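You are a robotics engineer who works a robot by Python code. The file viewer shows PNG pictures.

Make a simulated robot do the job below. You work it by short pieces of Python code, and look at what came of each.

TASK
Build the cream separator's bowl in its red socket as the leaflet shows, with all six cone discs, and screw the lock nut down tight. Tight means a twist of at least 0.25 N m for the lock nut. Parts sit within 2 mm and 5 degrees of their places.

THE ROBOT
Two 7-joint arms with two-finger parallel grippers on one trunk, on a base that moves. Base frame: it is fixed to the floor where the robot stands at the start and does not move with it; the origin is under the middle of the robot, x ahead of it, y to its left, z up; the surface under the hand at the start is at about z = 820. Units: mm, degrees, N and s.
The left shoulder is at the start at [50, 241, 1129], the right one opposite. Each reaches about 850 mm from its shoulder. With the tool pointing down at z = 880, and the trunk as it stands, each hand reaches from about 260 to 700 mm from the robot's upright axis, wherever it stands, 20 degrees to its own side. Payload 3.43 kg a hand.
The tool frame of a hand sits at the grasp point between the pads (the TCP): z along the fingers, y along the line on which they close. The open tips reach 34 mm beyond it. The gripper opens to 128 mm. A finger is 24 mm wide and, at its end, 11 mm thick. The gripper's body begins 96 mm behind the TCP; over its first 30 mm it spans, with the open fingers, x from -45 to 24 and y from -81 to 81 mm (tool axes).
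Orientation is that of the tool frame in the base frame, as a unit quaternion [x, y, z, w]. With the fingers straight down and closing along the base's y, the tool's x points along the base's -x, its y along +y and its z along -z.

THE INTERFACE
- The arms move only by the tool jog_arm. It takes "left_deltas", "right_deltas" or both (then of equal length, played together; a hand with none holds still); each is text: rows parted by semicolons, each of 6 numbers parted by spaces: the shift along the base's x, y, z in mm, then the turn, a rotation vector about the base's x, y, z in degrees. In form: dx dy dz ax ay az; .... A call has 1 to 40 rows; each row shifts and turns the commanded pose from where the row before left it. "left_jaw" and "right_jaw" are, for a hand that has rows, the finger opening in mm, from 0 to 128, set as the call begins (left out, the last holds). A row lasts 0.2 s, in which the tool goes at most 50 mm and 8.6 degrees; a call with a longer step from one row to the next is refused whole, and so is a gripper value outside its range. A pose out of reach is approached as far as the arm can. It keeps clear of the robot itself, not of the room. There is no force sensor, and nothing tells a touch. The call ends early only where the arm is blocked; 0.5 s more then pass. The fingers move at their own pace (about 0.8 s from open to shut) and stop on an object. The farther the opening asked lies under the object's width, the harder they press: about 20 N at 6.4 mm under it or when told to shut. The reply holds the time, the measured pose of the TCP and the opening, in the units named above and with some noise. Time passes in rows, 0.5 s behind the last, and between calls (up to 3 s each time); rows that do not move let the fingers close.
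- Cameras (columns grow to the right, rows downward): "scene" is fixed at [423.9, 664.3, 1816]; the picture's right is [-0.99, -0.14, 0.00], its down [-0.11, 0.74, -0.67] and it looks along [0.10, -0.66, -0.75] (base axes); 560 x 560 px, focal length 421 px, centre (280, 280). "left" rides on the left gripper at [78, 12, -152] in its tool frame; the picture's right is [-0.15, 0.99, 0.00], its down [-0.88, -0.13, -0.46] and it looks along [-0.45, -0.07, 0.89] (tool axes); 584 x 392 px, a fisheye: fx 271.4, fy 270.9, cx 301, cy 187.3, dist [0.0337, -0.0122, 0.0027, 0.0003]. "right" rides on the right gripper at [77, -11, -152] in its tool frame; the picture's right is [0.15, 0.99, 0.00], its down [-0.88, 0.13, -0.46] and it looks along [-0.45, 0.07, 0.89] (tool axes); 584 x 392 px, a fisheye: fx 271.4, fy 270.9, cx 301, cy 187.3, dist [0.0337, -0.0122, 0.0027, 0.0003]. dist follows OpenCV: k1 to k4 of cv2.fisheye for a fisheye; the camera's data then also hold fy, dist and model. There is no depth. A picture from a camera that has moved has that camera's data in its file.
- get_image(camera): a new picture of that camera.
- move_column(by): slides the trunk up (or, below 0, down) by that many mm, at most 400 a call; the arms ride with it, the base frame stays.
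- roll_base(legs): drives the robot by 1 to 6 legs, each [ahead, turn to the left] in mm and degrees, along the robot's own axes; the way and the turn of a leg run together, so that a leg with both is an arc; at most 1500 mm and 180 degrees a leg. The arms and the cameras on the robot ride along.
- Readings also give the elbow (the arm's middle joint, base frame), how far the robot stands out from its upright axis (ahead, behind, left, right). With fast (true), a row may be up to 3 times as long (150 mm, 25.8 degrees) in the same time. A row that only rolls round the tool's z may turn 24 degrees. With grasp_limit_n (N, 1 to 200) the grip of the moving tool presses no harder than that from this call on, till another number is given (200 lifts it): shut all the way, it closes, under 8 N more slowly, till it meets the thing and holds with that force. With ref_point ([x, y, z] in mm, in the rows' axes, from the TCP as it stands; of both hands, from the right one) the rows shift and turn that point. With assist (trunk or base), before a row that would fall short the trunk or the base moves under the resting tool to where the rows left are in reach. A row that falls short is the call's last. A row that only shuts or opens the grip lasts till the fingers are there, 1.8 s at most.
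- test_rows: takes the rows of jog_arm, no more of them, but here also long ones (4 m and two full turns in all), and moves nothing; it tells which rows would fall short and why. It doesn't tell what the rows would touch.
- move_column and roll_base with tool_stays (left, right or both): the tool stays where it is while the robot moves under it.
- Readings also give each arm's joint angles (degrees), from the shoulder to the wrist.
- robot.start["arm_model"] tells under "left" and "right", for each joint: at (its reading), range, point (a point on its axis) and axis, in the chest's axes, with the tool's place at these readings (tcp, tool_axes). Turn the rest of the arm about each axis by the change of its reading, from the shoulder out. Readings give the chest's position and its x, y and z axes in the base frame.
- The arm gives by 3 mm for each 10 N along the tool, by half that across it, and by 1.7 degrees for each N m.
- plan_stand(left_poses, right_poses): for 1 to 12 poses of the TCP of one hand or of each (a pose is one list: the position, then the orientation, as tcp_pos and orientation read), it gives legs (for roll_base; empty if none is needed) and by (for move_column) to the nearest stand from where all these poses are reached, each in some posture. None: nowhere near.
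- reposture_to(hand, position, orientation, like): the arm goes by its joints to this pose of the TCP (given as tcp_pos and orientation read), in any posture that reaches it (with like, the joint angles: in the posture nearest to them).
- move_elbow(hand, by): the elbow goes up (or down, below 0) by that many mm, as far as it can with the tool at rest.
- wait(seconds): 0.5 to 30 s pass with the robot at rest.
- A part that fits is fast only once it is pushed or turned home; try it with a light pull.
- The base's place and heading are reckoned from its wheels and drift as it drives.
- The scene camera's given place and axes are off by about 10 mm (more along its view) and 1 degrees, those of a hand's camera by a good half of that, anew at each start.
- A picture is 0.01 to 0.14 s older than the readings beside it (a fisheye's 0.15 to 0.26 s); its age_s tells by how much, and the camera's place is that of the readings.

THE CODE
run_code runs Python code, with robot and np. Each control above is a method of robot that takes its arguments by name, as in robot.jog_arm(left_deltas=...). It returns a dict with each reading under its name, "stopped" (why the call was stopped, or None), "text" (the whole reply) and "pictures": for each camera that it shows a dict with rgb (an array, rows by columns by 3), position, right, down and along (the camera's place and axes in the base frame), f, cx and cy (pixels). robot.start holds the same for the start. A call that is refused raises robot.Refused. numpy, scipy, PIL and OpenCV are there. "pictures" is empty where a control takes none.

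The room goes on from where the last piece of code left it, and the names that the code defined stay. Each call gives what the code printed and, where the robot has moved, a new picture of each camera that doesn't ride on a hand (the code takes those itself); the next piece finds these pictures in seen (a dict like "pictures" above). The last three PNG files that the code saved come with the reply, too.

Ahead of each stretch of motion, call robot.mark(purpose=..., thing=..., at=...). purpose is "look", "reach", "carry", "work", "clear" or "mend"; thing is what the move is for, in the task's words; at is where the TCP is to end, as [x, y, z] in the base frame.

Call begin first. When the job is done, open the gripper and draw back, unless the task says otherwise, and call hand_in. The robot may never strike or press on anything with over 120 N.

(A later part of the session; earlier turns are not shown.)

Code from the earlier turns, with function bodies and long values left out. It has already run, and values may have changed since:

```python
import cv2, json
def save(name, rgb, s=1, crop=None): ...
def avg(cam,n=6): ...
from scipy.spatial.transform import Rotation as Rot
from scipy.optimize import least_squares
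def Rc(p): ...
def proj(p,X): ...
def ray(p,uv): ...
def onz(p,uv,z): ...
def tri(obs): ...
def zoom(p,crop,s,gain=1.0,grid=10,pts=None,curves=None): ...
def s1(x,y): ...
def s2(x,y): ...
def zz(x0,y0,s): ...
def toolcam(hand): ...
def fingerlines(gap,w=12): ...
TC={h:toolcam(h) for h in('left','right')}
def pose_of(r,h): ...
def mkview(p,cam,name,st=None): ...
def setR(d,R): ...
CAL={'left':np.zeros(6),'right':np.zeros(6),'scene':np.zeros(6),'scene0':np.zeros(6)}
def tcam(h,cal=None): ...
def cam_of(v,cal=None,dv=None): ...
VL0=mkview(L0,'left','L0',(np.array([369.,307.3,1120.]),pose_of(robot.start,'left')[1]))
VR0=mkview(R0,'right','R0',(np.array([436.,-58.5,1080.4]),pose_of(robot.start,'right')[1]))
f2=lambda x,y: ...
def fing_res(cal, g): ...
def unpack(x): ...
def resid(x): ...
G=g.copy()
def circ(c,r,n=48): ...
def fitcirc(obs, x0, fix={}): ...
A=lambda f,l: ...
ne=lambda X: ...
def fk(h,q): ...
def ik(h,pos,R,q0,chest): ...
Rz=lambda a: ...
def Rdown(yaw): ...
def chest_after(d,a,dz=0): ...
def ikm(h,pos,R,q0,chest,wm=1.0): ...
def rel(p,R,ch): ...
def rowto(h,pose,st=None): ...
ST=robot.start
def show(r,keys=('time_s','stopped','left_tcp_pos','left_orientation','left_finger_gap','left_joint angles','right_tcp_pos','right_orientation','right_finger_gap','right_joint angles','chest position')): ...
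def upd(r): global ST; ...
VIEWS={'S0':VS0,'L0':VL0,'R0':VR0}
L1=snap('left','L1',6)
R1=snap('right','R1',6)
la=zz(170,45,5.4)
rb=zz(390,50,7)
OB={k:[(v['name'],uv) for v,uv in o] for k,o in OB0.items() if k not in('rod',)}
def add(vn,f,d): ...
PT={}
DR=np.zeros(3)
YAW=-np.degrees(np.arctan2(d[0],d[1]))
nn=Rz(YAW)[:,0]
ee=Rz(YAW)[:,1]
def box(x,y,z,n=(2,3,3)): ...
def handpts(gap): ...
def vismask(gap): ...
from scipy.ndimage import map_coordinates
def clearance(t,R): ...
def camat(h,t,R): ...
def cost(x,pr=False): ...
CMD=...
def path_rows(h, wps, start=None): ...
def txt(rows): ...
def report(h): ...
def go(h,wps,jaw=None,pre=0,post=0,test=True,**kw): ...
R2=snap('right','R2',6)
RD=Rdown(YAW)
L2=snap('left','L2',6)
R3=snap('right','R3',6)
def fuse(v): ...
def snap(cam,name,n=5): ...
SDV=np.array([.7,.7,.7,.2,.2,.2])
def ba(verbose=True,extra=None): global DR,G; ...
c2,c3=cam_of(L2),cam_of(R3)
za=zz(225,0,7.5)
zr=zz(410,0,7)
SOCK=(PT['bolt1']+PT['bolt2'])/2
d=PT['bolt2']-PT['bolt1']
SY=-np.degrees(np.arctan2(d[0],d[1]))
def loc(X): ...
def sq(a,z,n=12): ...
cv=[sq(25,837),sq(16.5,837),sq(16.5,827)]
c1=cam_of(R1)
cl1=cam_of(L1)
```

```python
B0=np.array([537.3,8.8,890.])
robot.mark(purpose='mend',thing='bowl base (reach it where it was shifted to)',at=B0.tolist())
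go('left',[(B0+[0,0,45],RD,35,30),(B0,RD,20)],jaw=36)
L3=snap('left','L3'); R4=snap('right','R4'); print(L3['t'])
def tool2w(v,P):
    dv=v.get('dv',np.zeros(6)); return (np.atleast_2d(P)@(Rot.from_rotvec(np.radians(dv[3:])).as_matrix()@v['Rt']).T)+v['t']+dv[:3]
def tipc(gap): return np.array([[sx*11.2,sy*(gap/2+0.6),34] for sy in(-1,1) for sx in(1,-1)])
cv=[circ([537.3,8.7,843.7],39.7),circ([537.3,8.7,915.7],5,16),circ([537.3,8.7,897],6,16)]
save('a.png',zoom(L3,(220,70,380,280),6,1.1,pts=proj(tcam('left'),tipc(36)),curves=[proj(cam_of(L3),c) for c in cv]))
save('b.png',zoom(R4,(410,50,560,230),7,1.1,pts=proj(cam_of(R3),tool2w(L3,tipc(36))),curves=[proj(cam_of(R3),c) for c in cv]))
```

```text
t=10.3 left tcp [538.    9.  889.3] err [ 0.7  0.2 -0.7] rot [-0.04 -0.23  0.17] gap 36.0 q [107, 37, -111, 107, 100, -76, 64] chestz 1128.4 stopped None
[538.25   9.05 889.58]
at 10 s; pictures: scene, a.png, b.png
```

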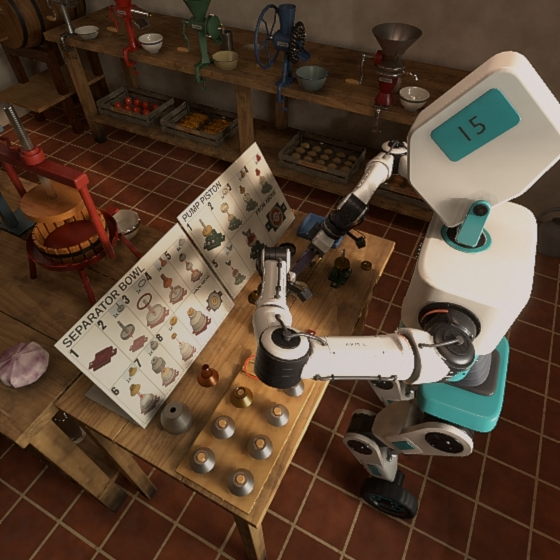

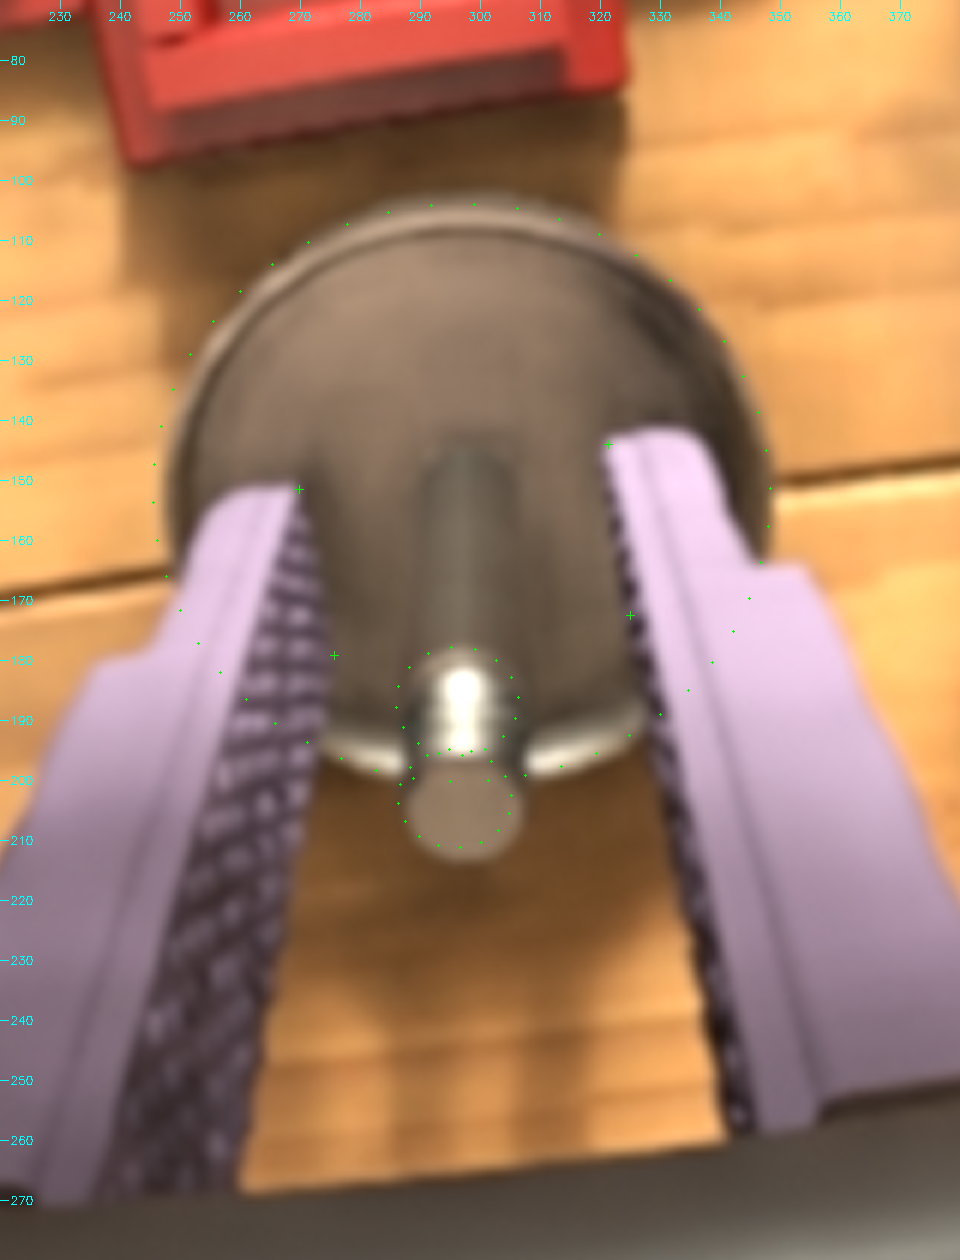

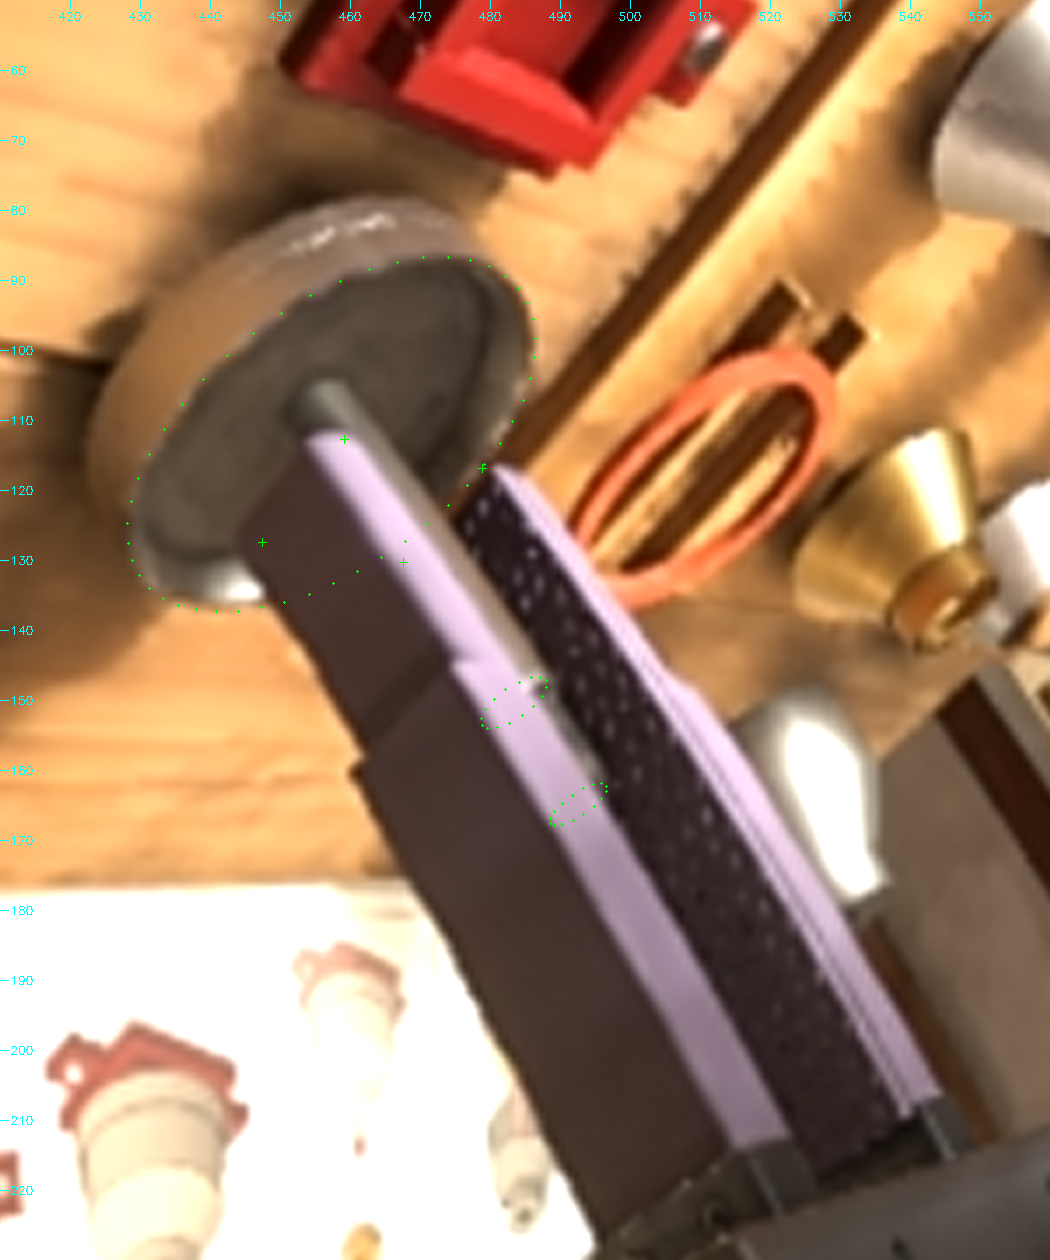

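```python
robot.mark(purpose='reach',thing='bowl base',at=B0.tolist())
go('left',[],jaw=0,post=1)
L4=snap('left','L4')
robot.mark(purpose='look',thing='square foot under the bowl base',at=[532,9,1050])
go('left',[(B0+[0,0,30],RD,25,15),([532,9,1050],RD,40)])
L5=snap('left','L5'); R5=snap('right','R5',10)
cR3=cam_of(R3); print(proj(cR3,[532,9,985]))
save('a.png',np.hstack([zoom(L4,(220,70,380,280),4,1.1),zoom(L5,(220,70,380,280),4,1.1)]))
save('b.png',zoom(R5,(470,160,584,310),9,1.1))
```

```text
t=11.3 left tcp [538.    9.1 889.3] err [ 0.7  0.3 -0.7] rot [-0.04 -0.23  0.17] gap 13.7 q [107, 37, -111, 107, 100, -76, 64] chestz 1128.4 stopped None
t=12.9 left tcp [ 532.6    8.6 1051.1] err [ 0.6 -0.4  1.1] rot [ 0.11 -0.02  0.06] gap 13.7 q [121, 36, -101, 100, 116, -93, 60] chestz 1127.8 stopped None
[[529.44 223.56]]
at 13 s; pictures: scene, a.png, b.png
```

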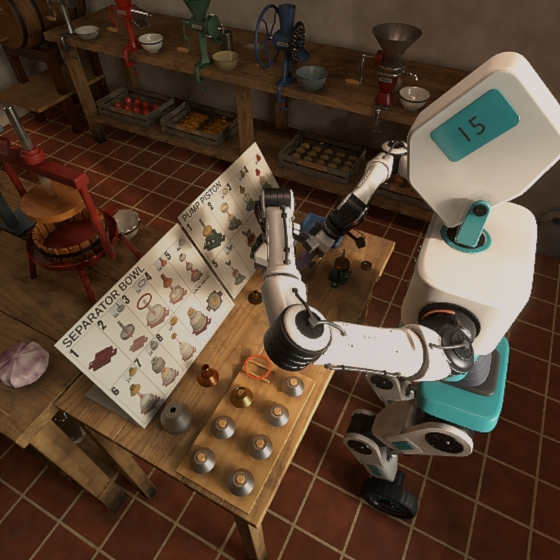

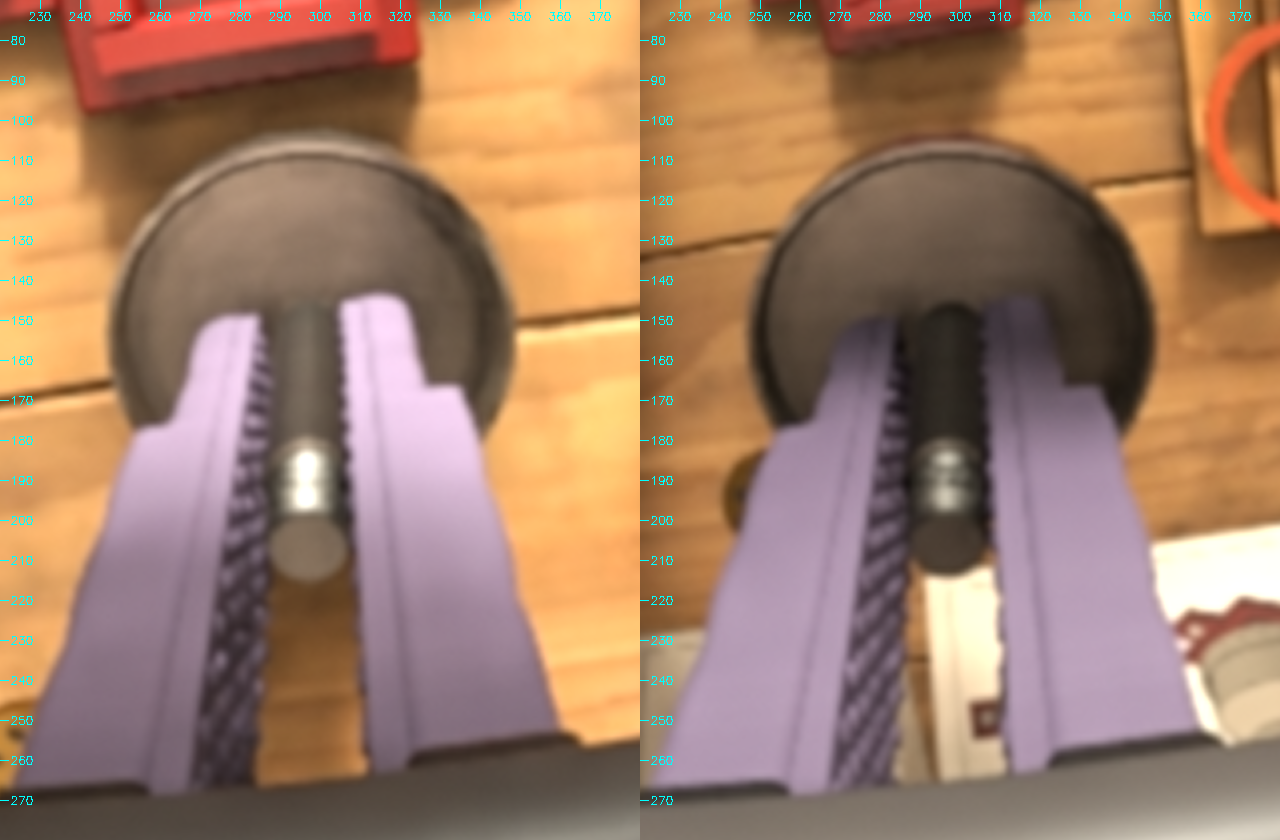

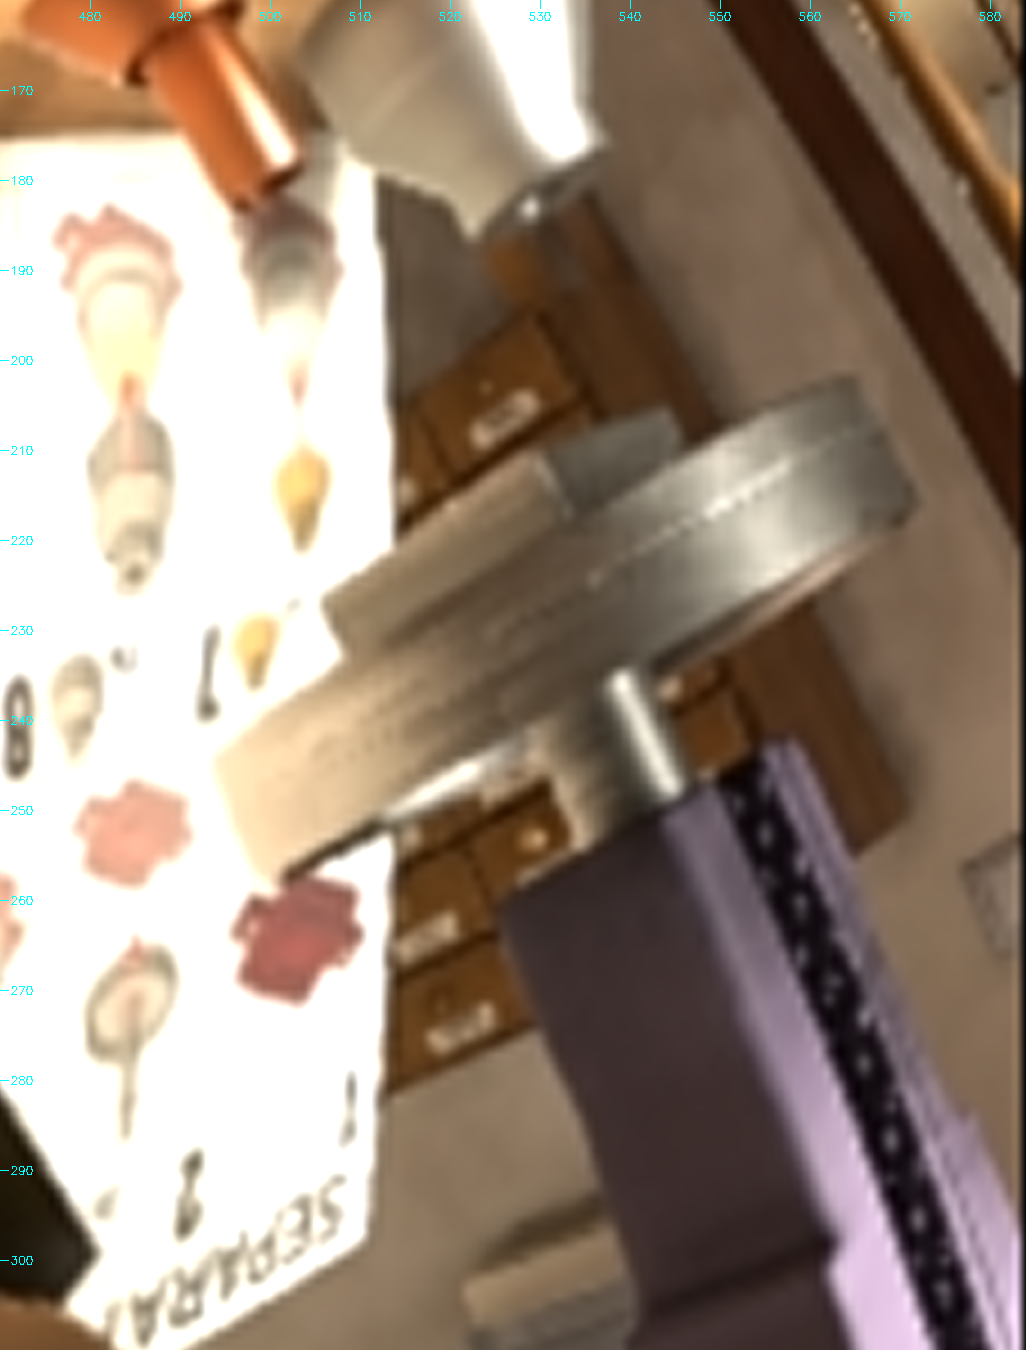

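```python
zb=zz(470,160,9); C=cR3['position']
def az(uv): d=ray(cR3,uv)[0]; return np.arctan2(d[1],d[0]),d[2]/np.hypot(d[0],d[1])
a1=az(zb(214,768))[0]; a2=az(zb(853,378))[0]; a3=az(zb(272,880))[0]; a4=az(zb(915,500))[0]
am=(a1+a2+a3+a4)/4; D=np.hypot(*(L5['t'][:2]-C[:2])); print(np.degrees([a1,a2,a3,a4]),D,D*np.sin(abs(a2-a1)/2),np.degrees(np.arctan2(*(L5['t'][:2]-C[:2])[::-1])),np.degrees(am))
am=(a1+a2)/2; ctr=C[:2]+D*np.array([np.cos(am),np.sin(am)])
obs=A(zb,[(321,597),(540,452),(668,408)])
def foot(x): return np.array([[ctr[0]+x[3]*-np.sin(am)+x[1]/2**.5*np.cos(np.radians(x[0]+45+90*k)),ctr[1]+x[3]*np.cos(am)+x[1]/2**.5*np.sin(np.radians(x[0]+45+90*k)),x[2]] for k in range(4)])
for y0 in(-40,-10,20):
    def rs(x):
        uv=proj(cR3,foot(x)); return np.r_[np.concatenate([uv[np.argmin(np.linalg.norm(uv-o,axis=1))]-o for o in obs]),x[3]/1.0]
    s=least_squares(rs,[y0,32,981,0]); print(s.x,s.fun)
print(L5['t'])
```

```text
[37.8  54.03 38.   53.99] 277.12551458972524 39.11003647349021 45.840540356788146 45.95334018435679
[-14.99  30.81 977.18   0.11] [ 0.22  0.49 -0.17 -0.38 -0.15 -0.02  0.11]
[-14.99  30.81 977.18   0.11] [ 0.22  0.49 -0.17 -0.38 -0.15 -0.02  0.11]
[ 19.69  30.79 975.53  -0.41] [ 0.94  0.09  1.27  3.39 -1.75 -3.25 -0.41]
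[ 531.97    7.98 1051.56]
at 13 s; pictures: none, as the robot has not moved
```

```python
dz=L5['t'][2]-L3['t'][2]; c=L5['t']
cv=[circ([ctr[0],ctr[1],843.7+dz],39.4),circ([ctr[0],ctr[1],828.3+dz],39.4),foot([-15,31,820+dz,0])]
save('b.png',zoom(R5,(470,160,584,310),9,1.1,pts=proj(cR3,tool2w(L5,tipc(13.7))),curves=[proj(cR3,k) for k in cv]))
a=cv2.cvtColor(R3['rgb'],cv2.COLOR_RGB2GRAY).astype(np.float32); b=cv2.cvtColor(R5['rgb'],cv2.COLOR_RGB2GRAY).astype(np.float32)
print(cv2.phaseCorrelate(a[4:68,450:514],b[4:68,450:514]),cv2.phaseCorrelate(a[60:124,270:334],b[60:124,270:334]),cv2.phaseCorrelate(a[60:124,60:124],b[60:124,60:124]))
save('a.png',np.hstack([zoom(L3,(270,130,330,230),8,1.3),zoom(L4,(270,130,330,230),8,1.3),zoom(L5,(270,130,330,230),8,1.8)]))
```

```text
((0.1313618300145265, -0.2642626603006022), 1.0267130627762526) ((0.04972271108971427, -0.26243132314542095), 1.020886406302452) ((-0.09490705559903034, -0.48340541124913017), 0.9711172219831496)
at 13 s; pictures: b.png, a.png
```

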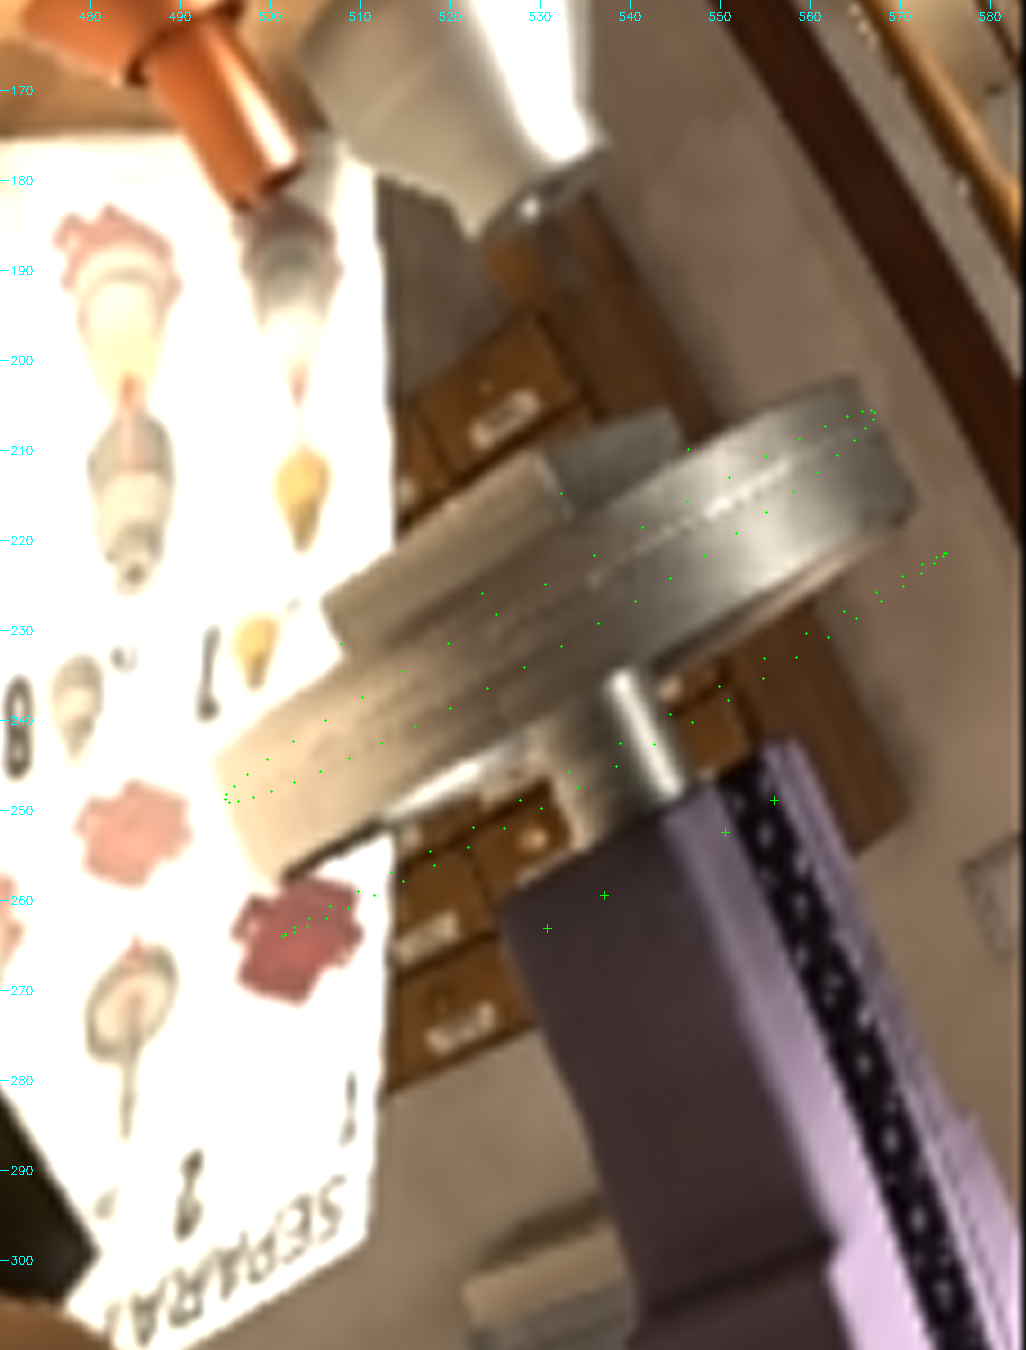

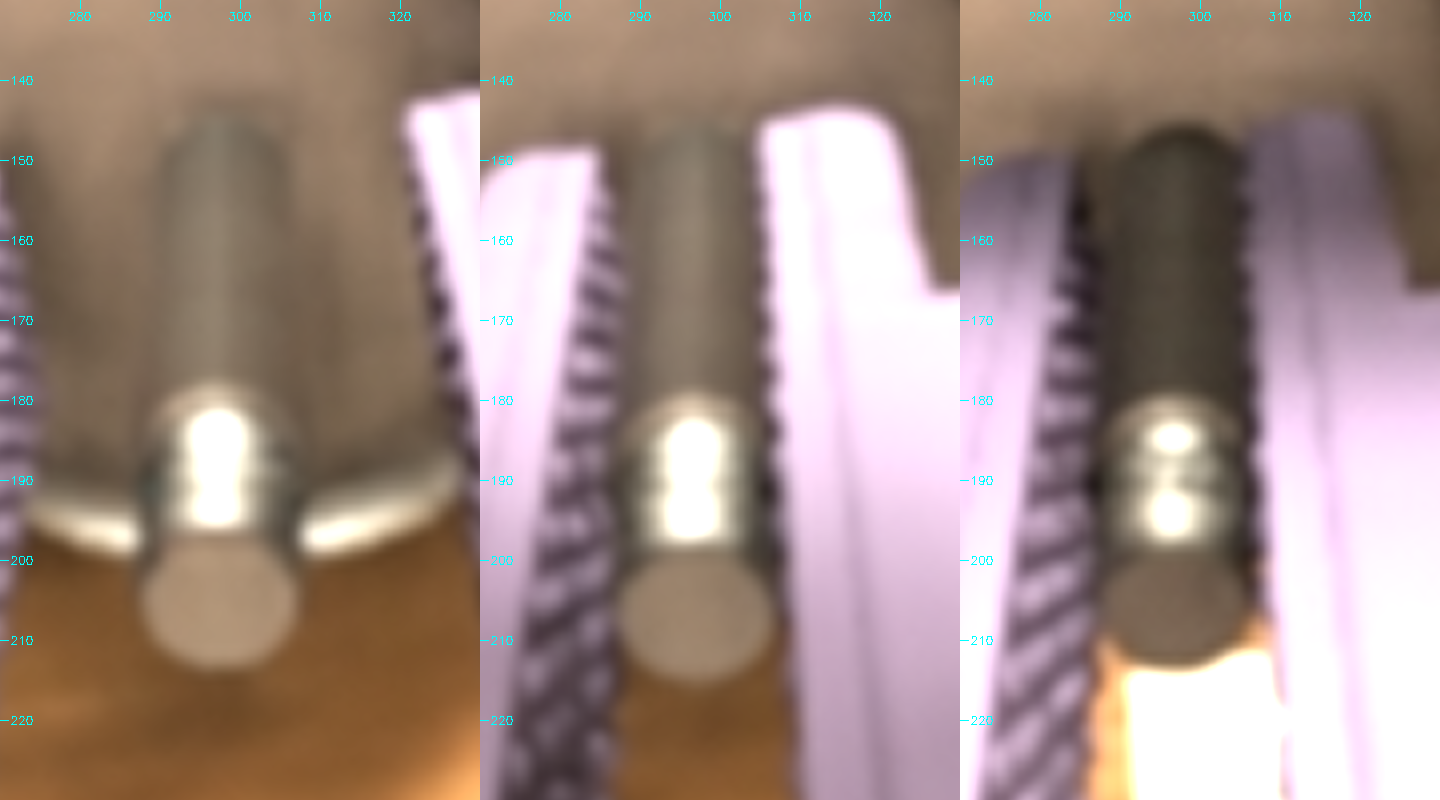

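```python
print(R5['age_s'],L5['age_s'])
upd(robot.wait(seconds=0.5)); report('left'); report('right')
L6=snap('left','L6'); R6=snap('right','R6',10); print(R6['age_s'],L6['t'])
def pc(a,b,x,y,n=64):
    f=lambda v: cv2.cvtColor(v['rgb'],cv2.COLOR_RGB2GRAY).astype(np.float32)[y:y+n,x:x+n].copy()
    return np.round(cv2.phaseCorrelate(f(a),f(b),cv2.createHanningWindow((n,n),cv2.CV_32F))[0],2)
print(pc(R5,R6,510,196),pc(R5,R6,450,4),pc(L5,L6,360,70),pc(L5,L6,230,20))
save('b.png',zoom(R6,(470,160,584,310),9,1.1,pts=proj(cR3,tool2w(L6,tipc(13.7))),curves=[proj(cR3,k) for k in cv]))
PP=np.array([PT[k] for k in PT if k not in('spin','spin2')])
save('a.png',zoom(L6,(150,0,584,200),3.6,1.1,pts=proj(cam_of(L6),PP)))
```

```text
0.223 0.187
t=13.4 left tcp [ 533.5    7.6 1049.9] err [ 1.5 -1.4 -0.1] rot [ 0.09 -0.13  0.06] gap 13.7 q [121, 36, -101, 100, 116, -93, 60] chestz 1127.9 stopped None
t=13.4 right tcp [ 495.8 -187.4  914.5] err [0.8 1.6 0.5] rot [ 0.01  0.07 -0.07] gap 49.9 q [83, 37, -86, 124, -123, 75, -90] chestz 1127.9 stopped None
0.198 [ 532.96    7.03 1050.8 ]
[0.9  4.39] [0.01 0.06] [-0.03 -0.55] [ 0.56 -0.24]
at 13 s; pictures: scene, b.png, a.png
```

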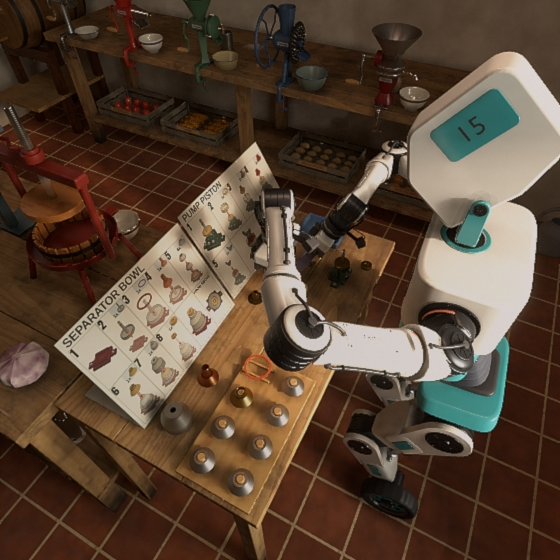

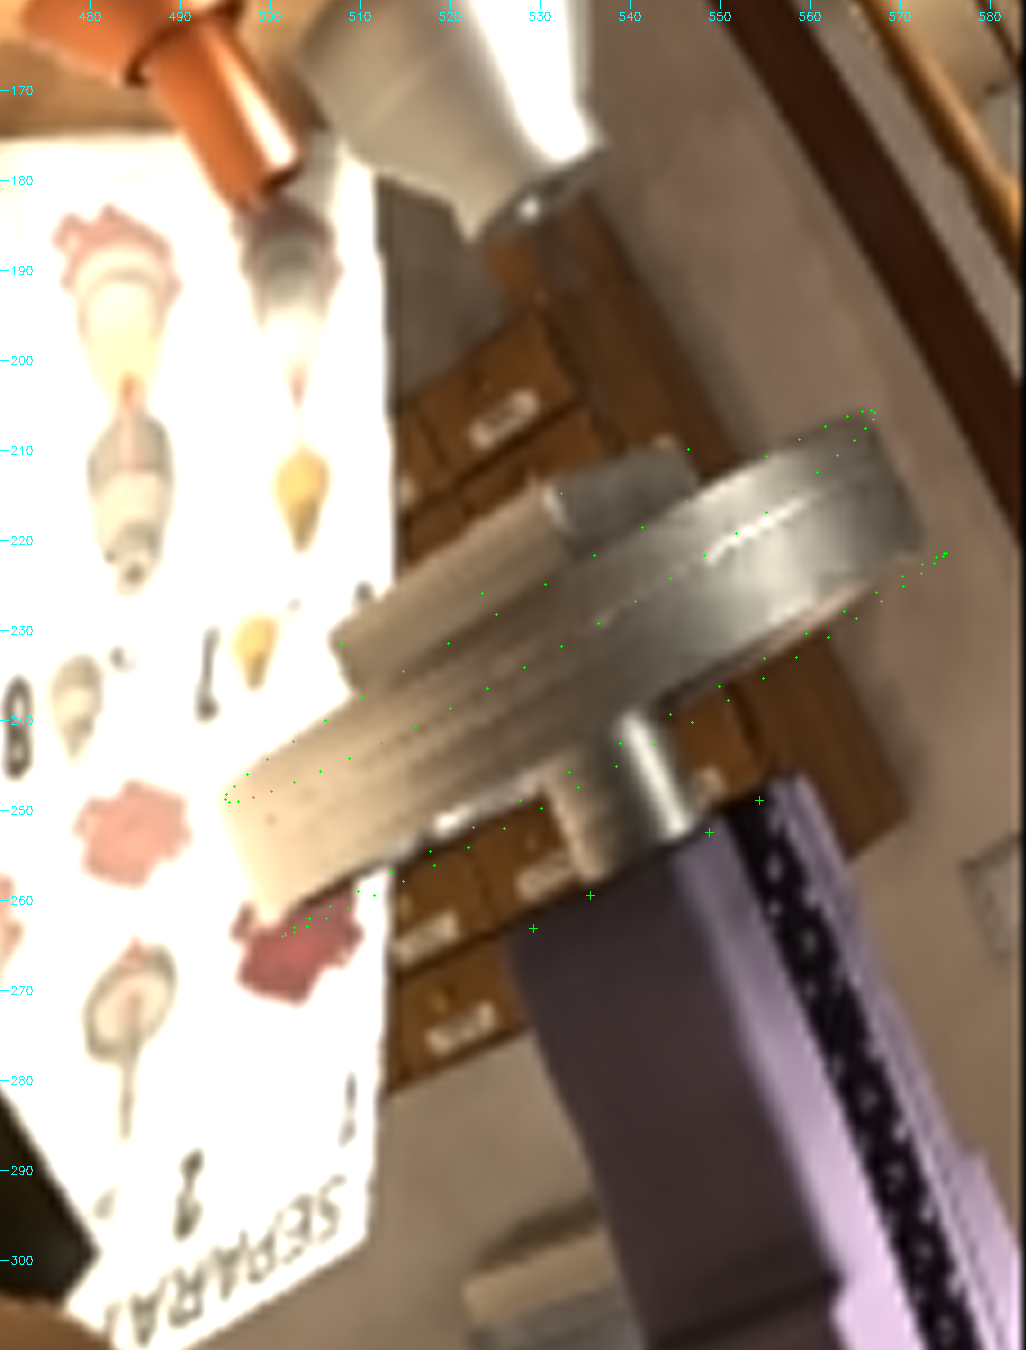

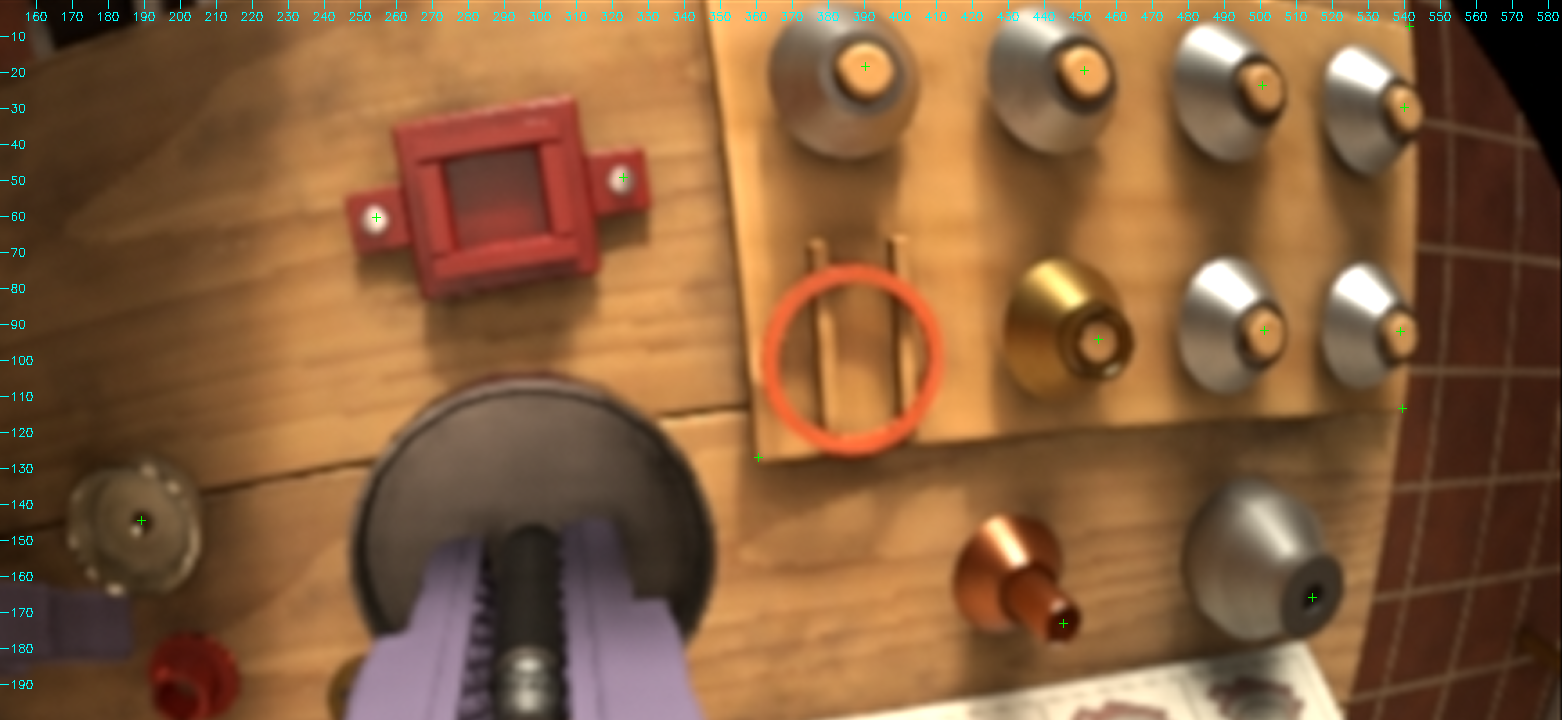

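```python
for k in OB: OB[k]=[o for o in OB[k] if o[0]!='R2']
add('R3',zz(410,0,7),dict(B2=(957,955)))
OB['B2']=[o for o in OB['B2'] if o[0]!='R3']
add('L6',zz(150,0,3.6),dict(bolt1=(374,219),bolt2=(621,180),A1=(865,70),A2=(1084,73),A3=(1264,89),A4=(1404,110),B2=(1097,342),B3=(1264,333),B4=(1402,334),bc3=(760,459),distr=(1064,623),hood=(1314,596),cup=(141,522)))
ba()
def edgefit(v,c,ctr,r,arc=None,sign=0,w=3.0,n=72,chan=None,free=(0,1),it=3,excl=None):
    img=v['frgb']; img=img if chan is None else (img@np.array(chan,np.float32))[...,None]
    x=np.array([*ctr,r],float); a=np.linspace(0,2*np.pi,n,endpoint=False)
    if arc is not None:
        m=np.zeros(n,bool)
        for a0,a1 in arc: m|=((np.degrees(a)-a0)%360)<=((a1-a0)%360)
        a=a[m]
    for k in range(it):
        P=lambda x,dr=0:np.c_[x[0]+(x[3]+dr)*np.cos(a),x[1]+(x[3]+dr)*np.sin(a),np.full(len(a),x[2])]
        uv=proj(c,P(x)); a_=a; tg=proj(c,np.c_[x[0]+x[3]*np.cos(a+.01),x[1]+x[3]*np.sin(a+.01),np.full(len(a),x[2])])-uv; N=np.c_[tg[:,1],-tg[:,0]]; N/=np.linalg.norm(N,axis=1)[:,None]
        N*=np.sign(np.sum(N*(proj(c,P(x,1))-uv),1))[:,None]
        s=np.arange(-w-.5,w+.51,.125); Q=uv[:,None]+N[:,None]*s[None,:,None]
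        I=np.stack([map_coordinates(img[...,j],[Q[...,1],Q[...,0]],order=3,mode='nearest') for j in range(img.shape[2])],-1)
        dI=I[:,8:]-I[:,:-8]; g=np.linalg.norm(dI,axis=2) if sign==0 else sign*dI.sum(2); sm=s[4:-4]
        j=g.argmax(1); ok=(j>0)&(j<len(sm)-1)&(g.max(1)>4); E=uv+N*sm[j][:,None]
        def rs(y):
            xx=x.copy(); xx[list(free)]=y; return np.sum((proj(c,P(xx))-E)*N,1)[ok]
        so=least_squares(rs,x[list(free)],loss='soft_l1',f_scale=0.3); x[list(free)]=so.x; w=max(1.5,w*0.7)
    return x,np.median(np.abs(so.fun)),ok.sum(),E[ok]
tl=tcam('left')
x,e,n,E=edgefit(L6,tl,[0,0,46.5],39.6,arc=[(-110,-45),(45,110)],free=(0,1,3)); print(x,e,n)
x2,e,n,E2=edgefit(L6,tl,[0,0,-26],5.3,arc=[(130,230)],sign=1,free=(0,1)); print(x2,e,n)
print(onz(tl,[296.6,205.6],-25.5))
save('a.png',zoom(L6,(235,90,360,230),7,1.5,curves=[E,E2]))
```

```text
{'left': array([-6.21,  0.49,  2.94, -0.18,  0.11,  0.23]), 'right': array([  4.51,   2.26, -12.67,  -0.28,  -0.01,  -0.19]), 'scene': array([ 3.97, -1.88, -1.5 ,  0.58, -0.06,  0.04])} [  11.18    0.28   23.37 -105.28   28.86   52.6     0.51   -0.07] [1.23 0.89 0.18]
rms 0.6325748474206895 {'S0': {'bolt2': [-0.0, -0.8]}, 'L0': {'bc2': [-1.2, 0.2]}, 'L1': {'bc1': [0.0, 0.9]}, 'R3': {'hood': [1.3, -0.7]}}
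L0 [-0.11  0.09 -0.23 -0.05  0.11  0.05]
L1 [-0.11 -0.22  0.06 -0.   -0.03  0.01]
L2 [ 0.52 -0.92  0.52 -0.07 -0.02  0.01]
L6 [-0.38  0.2  -0.11 -0.    0.1   0.02]
R0 [ 0.18 -0.04  0.4   0.   -0.08 -0.06]
R1 [ 0.32  0.79 -0.02  0.12  0.02  0.01]
R3 [-0.41  0.04 -0.65 -0.17 -0.02  0.05]
A1 [470.5 164.5 862.3] | A2 [498.7 244.6 862.4] | A3 [526.4 325.3 862.5] | A4 [554.1 405.7 862.5] | B2 [593.7 211.5 864.8] | B3 [620.1 292.4 862.3] | B4 [648.3 373.4 862.5] | bolt1 [442.1 -11.9 826.5] | bolt2 [472.1  75.  826.4] | bc1 [416.3 136.6 826.6] | bc2 [527.2 462.9 828.5] | spin [625.  -11.7 914.6] | cup [ 496.3 -162.   823.4] | distr [694.8 161.4 872.9] | hood [738.1 284.6 879.2] | gb2 [ 388.  -201.5  827.7] | rod [ 373.4 -246.3  929.3] | nut [ 293.1 -293.1  832.9] | spin2 [537.7   8.1 915.5] | bc3 [592.1  75.3 829.4] | bc4 [704.6 400.2 829. ]
[-1.14 -0.01 46.5  39.32] 0.34310652659214647 27
[ -0.86  -0.32 -26.     5.3 ] 0.11541368365467797 21
[[ -1.04  -0.43 -25.5 ]]
at 13 s; pictures: a.png
```

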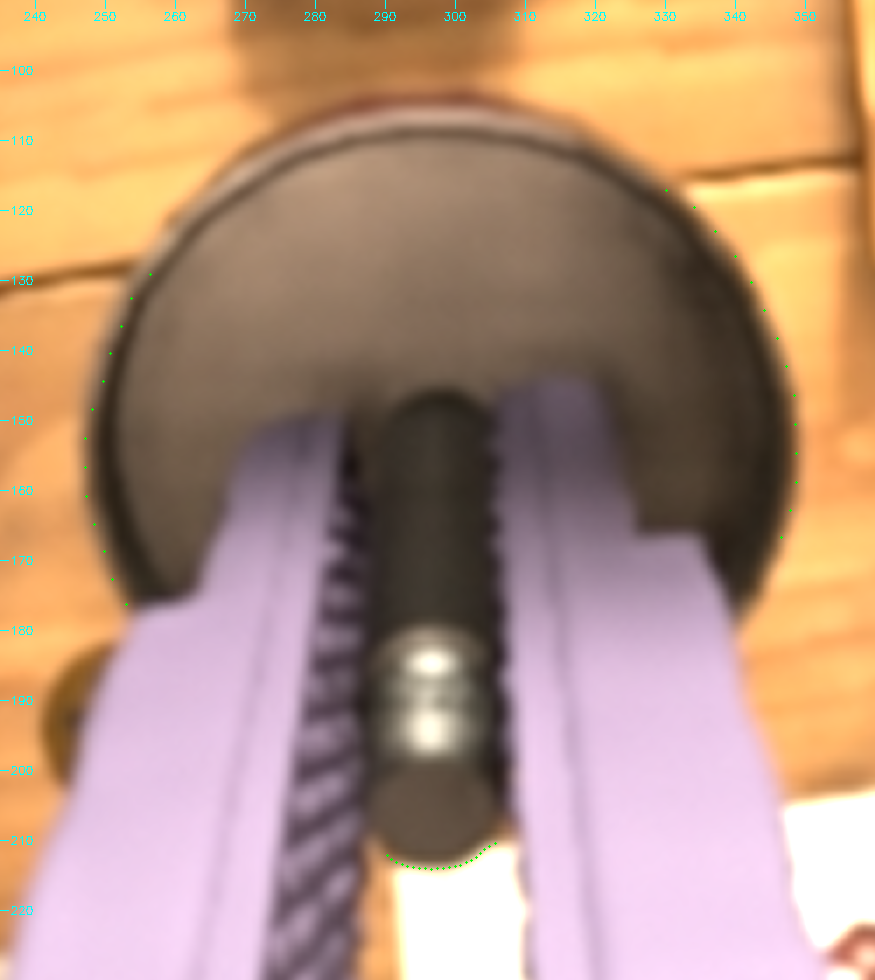

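```python
SOCK=(PT['bolt1']+PT['bolt2'])/2+0.3*nn; RB=Rdown(YAW-3.9)
H=np.array([SOCK[0],SOCK[1],910.])-1.0*nn
robot.mark(purpose='carry',thing='bowl base into the red socket',at=[H[0],H[1],896])
go('left',[(H+[0,0,25],RB,40,22),(H,RB,15)],post=2)
L7=snap('left','L7'); R7=snap('right','R7'); print(L7['t'],H)
cR3=cam_of(R3); c7=cam_of(L7); PP=np.array([PT[k] for k in PT if k not in('spin','spin2')])
ax=tool2w(L7,[-1,-.2,46.5])[0]; print('axis',ax,SOCK)
cv=[sq(33,826),sq(25,835),circ(ax,39.5)]
save('a.png',zoom(L7,(200,70,480,230),5.5,1.1,pts=proj(c7,PP),curves=[proj(c7,k) for k in cv]))
save('b.png',zoom(R7,(440,0,560,120),9,1.1,pts=proj(cR3,PP),curves=[proj(cR3,k) for k in cv]))
```

```text
t=15.3 left tcp [456.9  31.1 909.6] err [ 0.44 -0.67 -0.4 ] rot [-0.31  0.18 -0.11] gap 13.7 q [111, 42, -110, 125, 100, -77, 73] chestz 1131.5 stopped None
[456.96  30.68 910.15] [456.46  31.77 910.  ]
axis [457.66  29.88 863.65] [457.4   31.44 826.49]
at 15 s; pictures: scene, a.png, b.png
```

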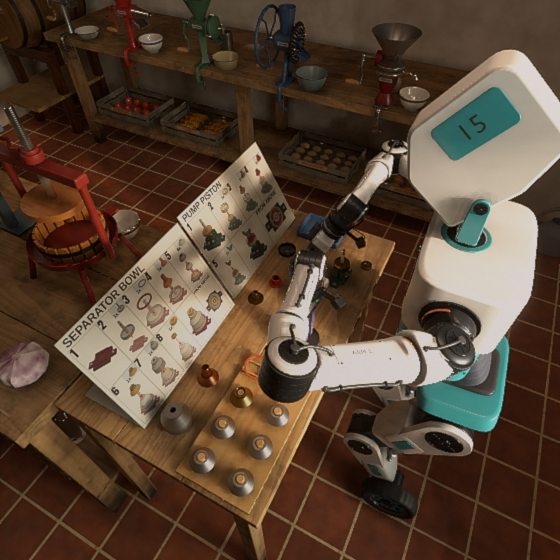

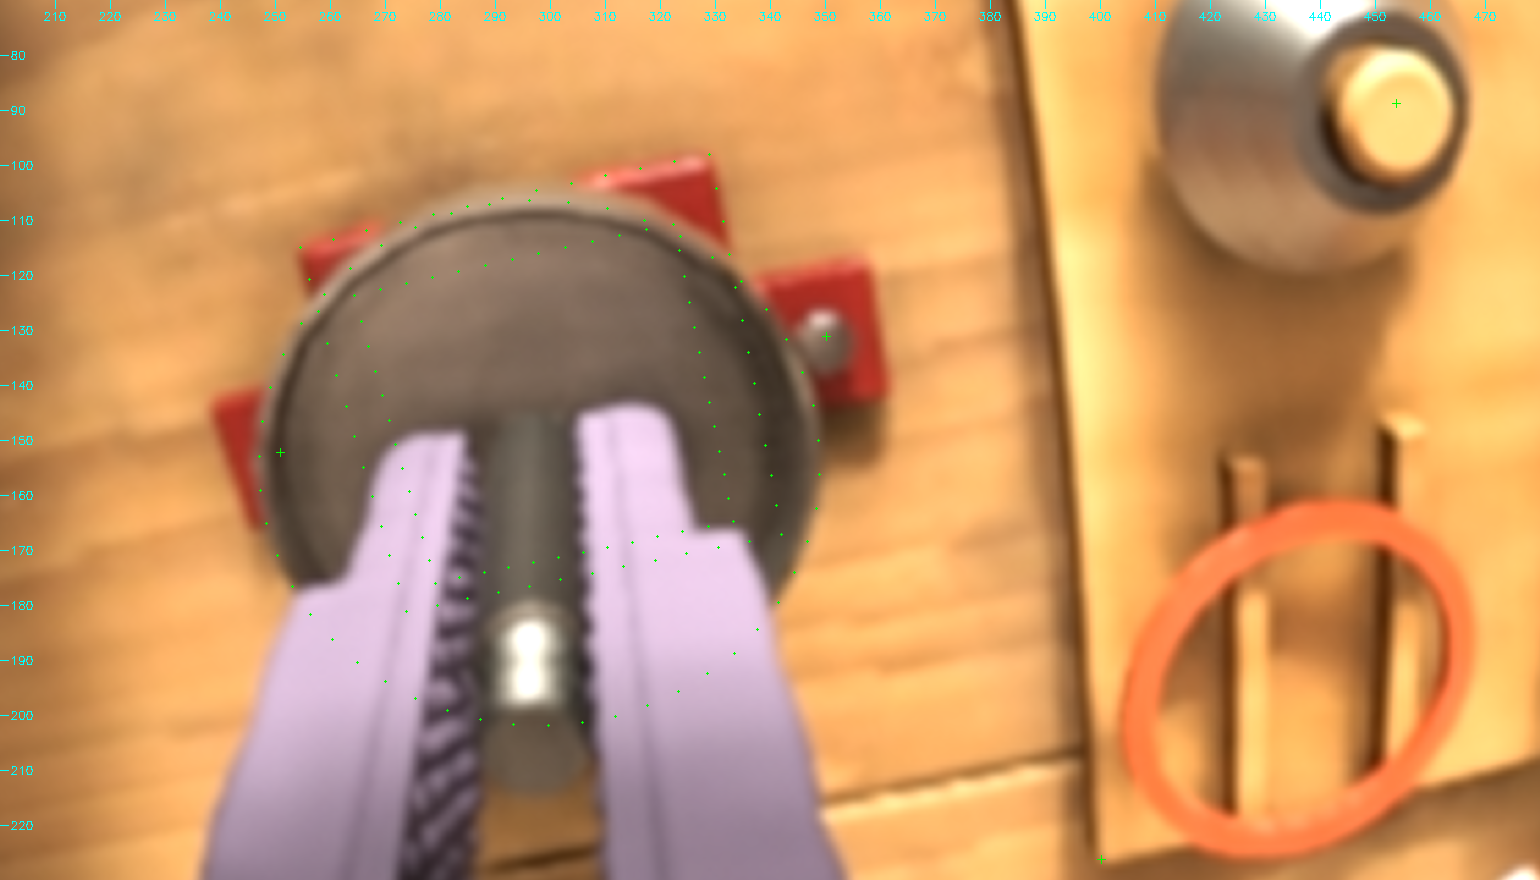

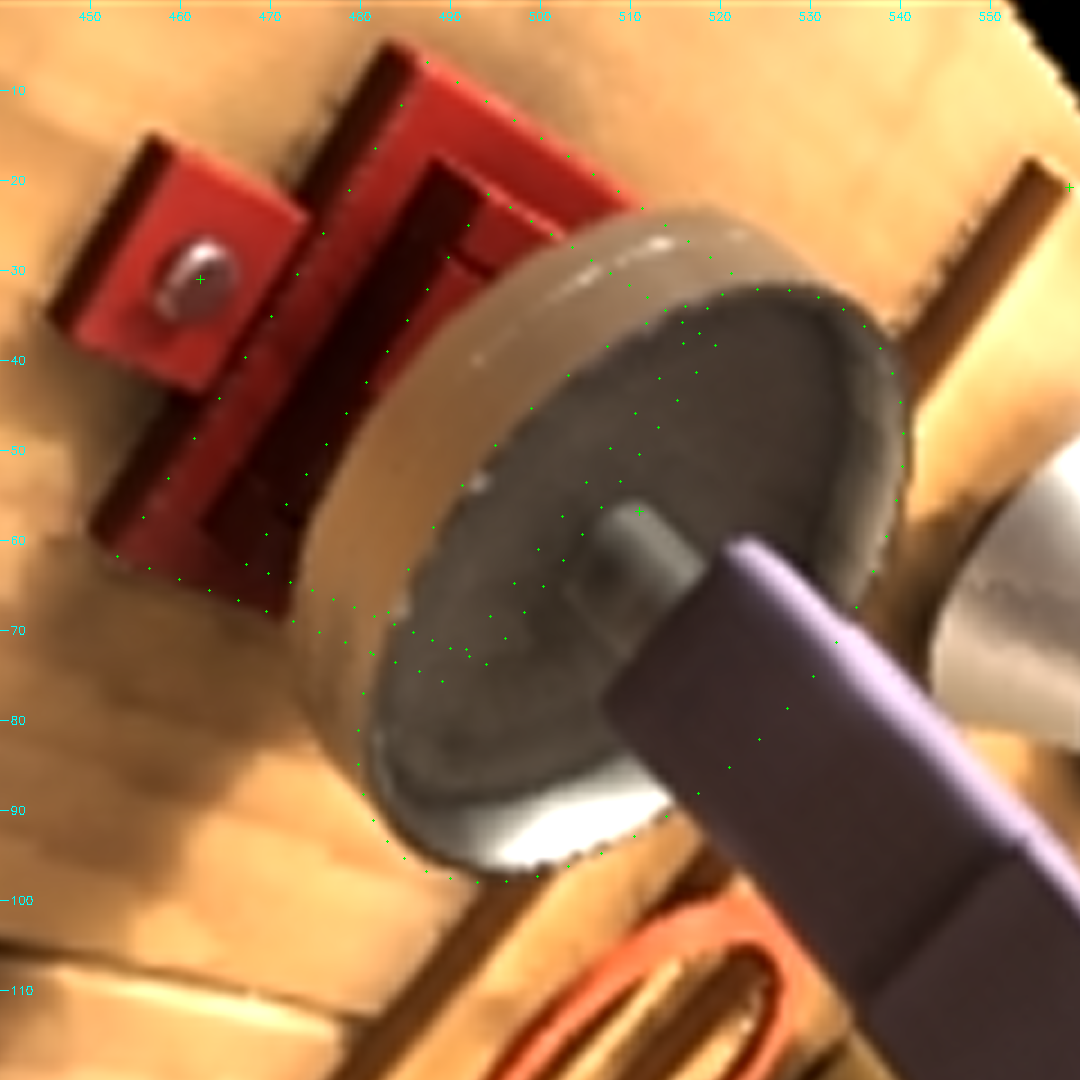

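```python
H2=H+1.1*ee+0.4*nn
go('left',[([H2[0],H2[1],906],RB,8,2),([H2[0],H2[1],895],RB,5)],post=2)
L8=snap('left','L8'); R8=snap('right','R8'); print(L8['t'])
c8=cam_of(L8); cv=[sq(33,826),circ([*SOCK[:2],849.5],39.5)]
save('a.png',zoom(L8,(220,80,380,230),6,1.1,pts=proj(c8,PP),curves=[proj(c8,k) for k in cv]))
save('b.png',zoom(R8,(440,0,560,120),9,1.1,pts=proj(cR3,PP),curves=[proj(cR3,k) for k in cv]))
```

```text
t=16.4 left tcp [456.5  32.  897.3] err [-0.69 -0.68  2.3 ] rot [-0.11  0.02 -0.11] gap 13.7 q [110, 42, -112, 125, 98, -75, 73] chestz 1131.6 stopped None
[456.57  32.   897.41]
at 16 s; pictures: scene, a.png, b.png
```

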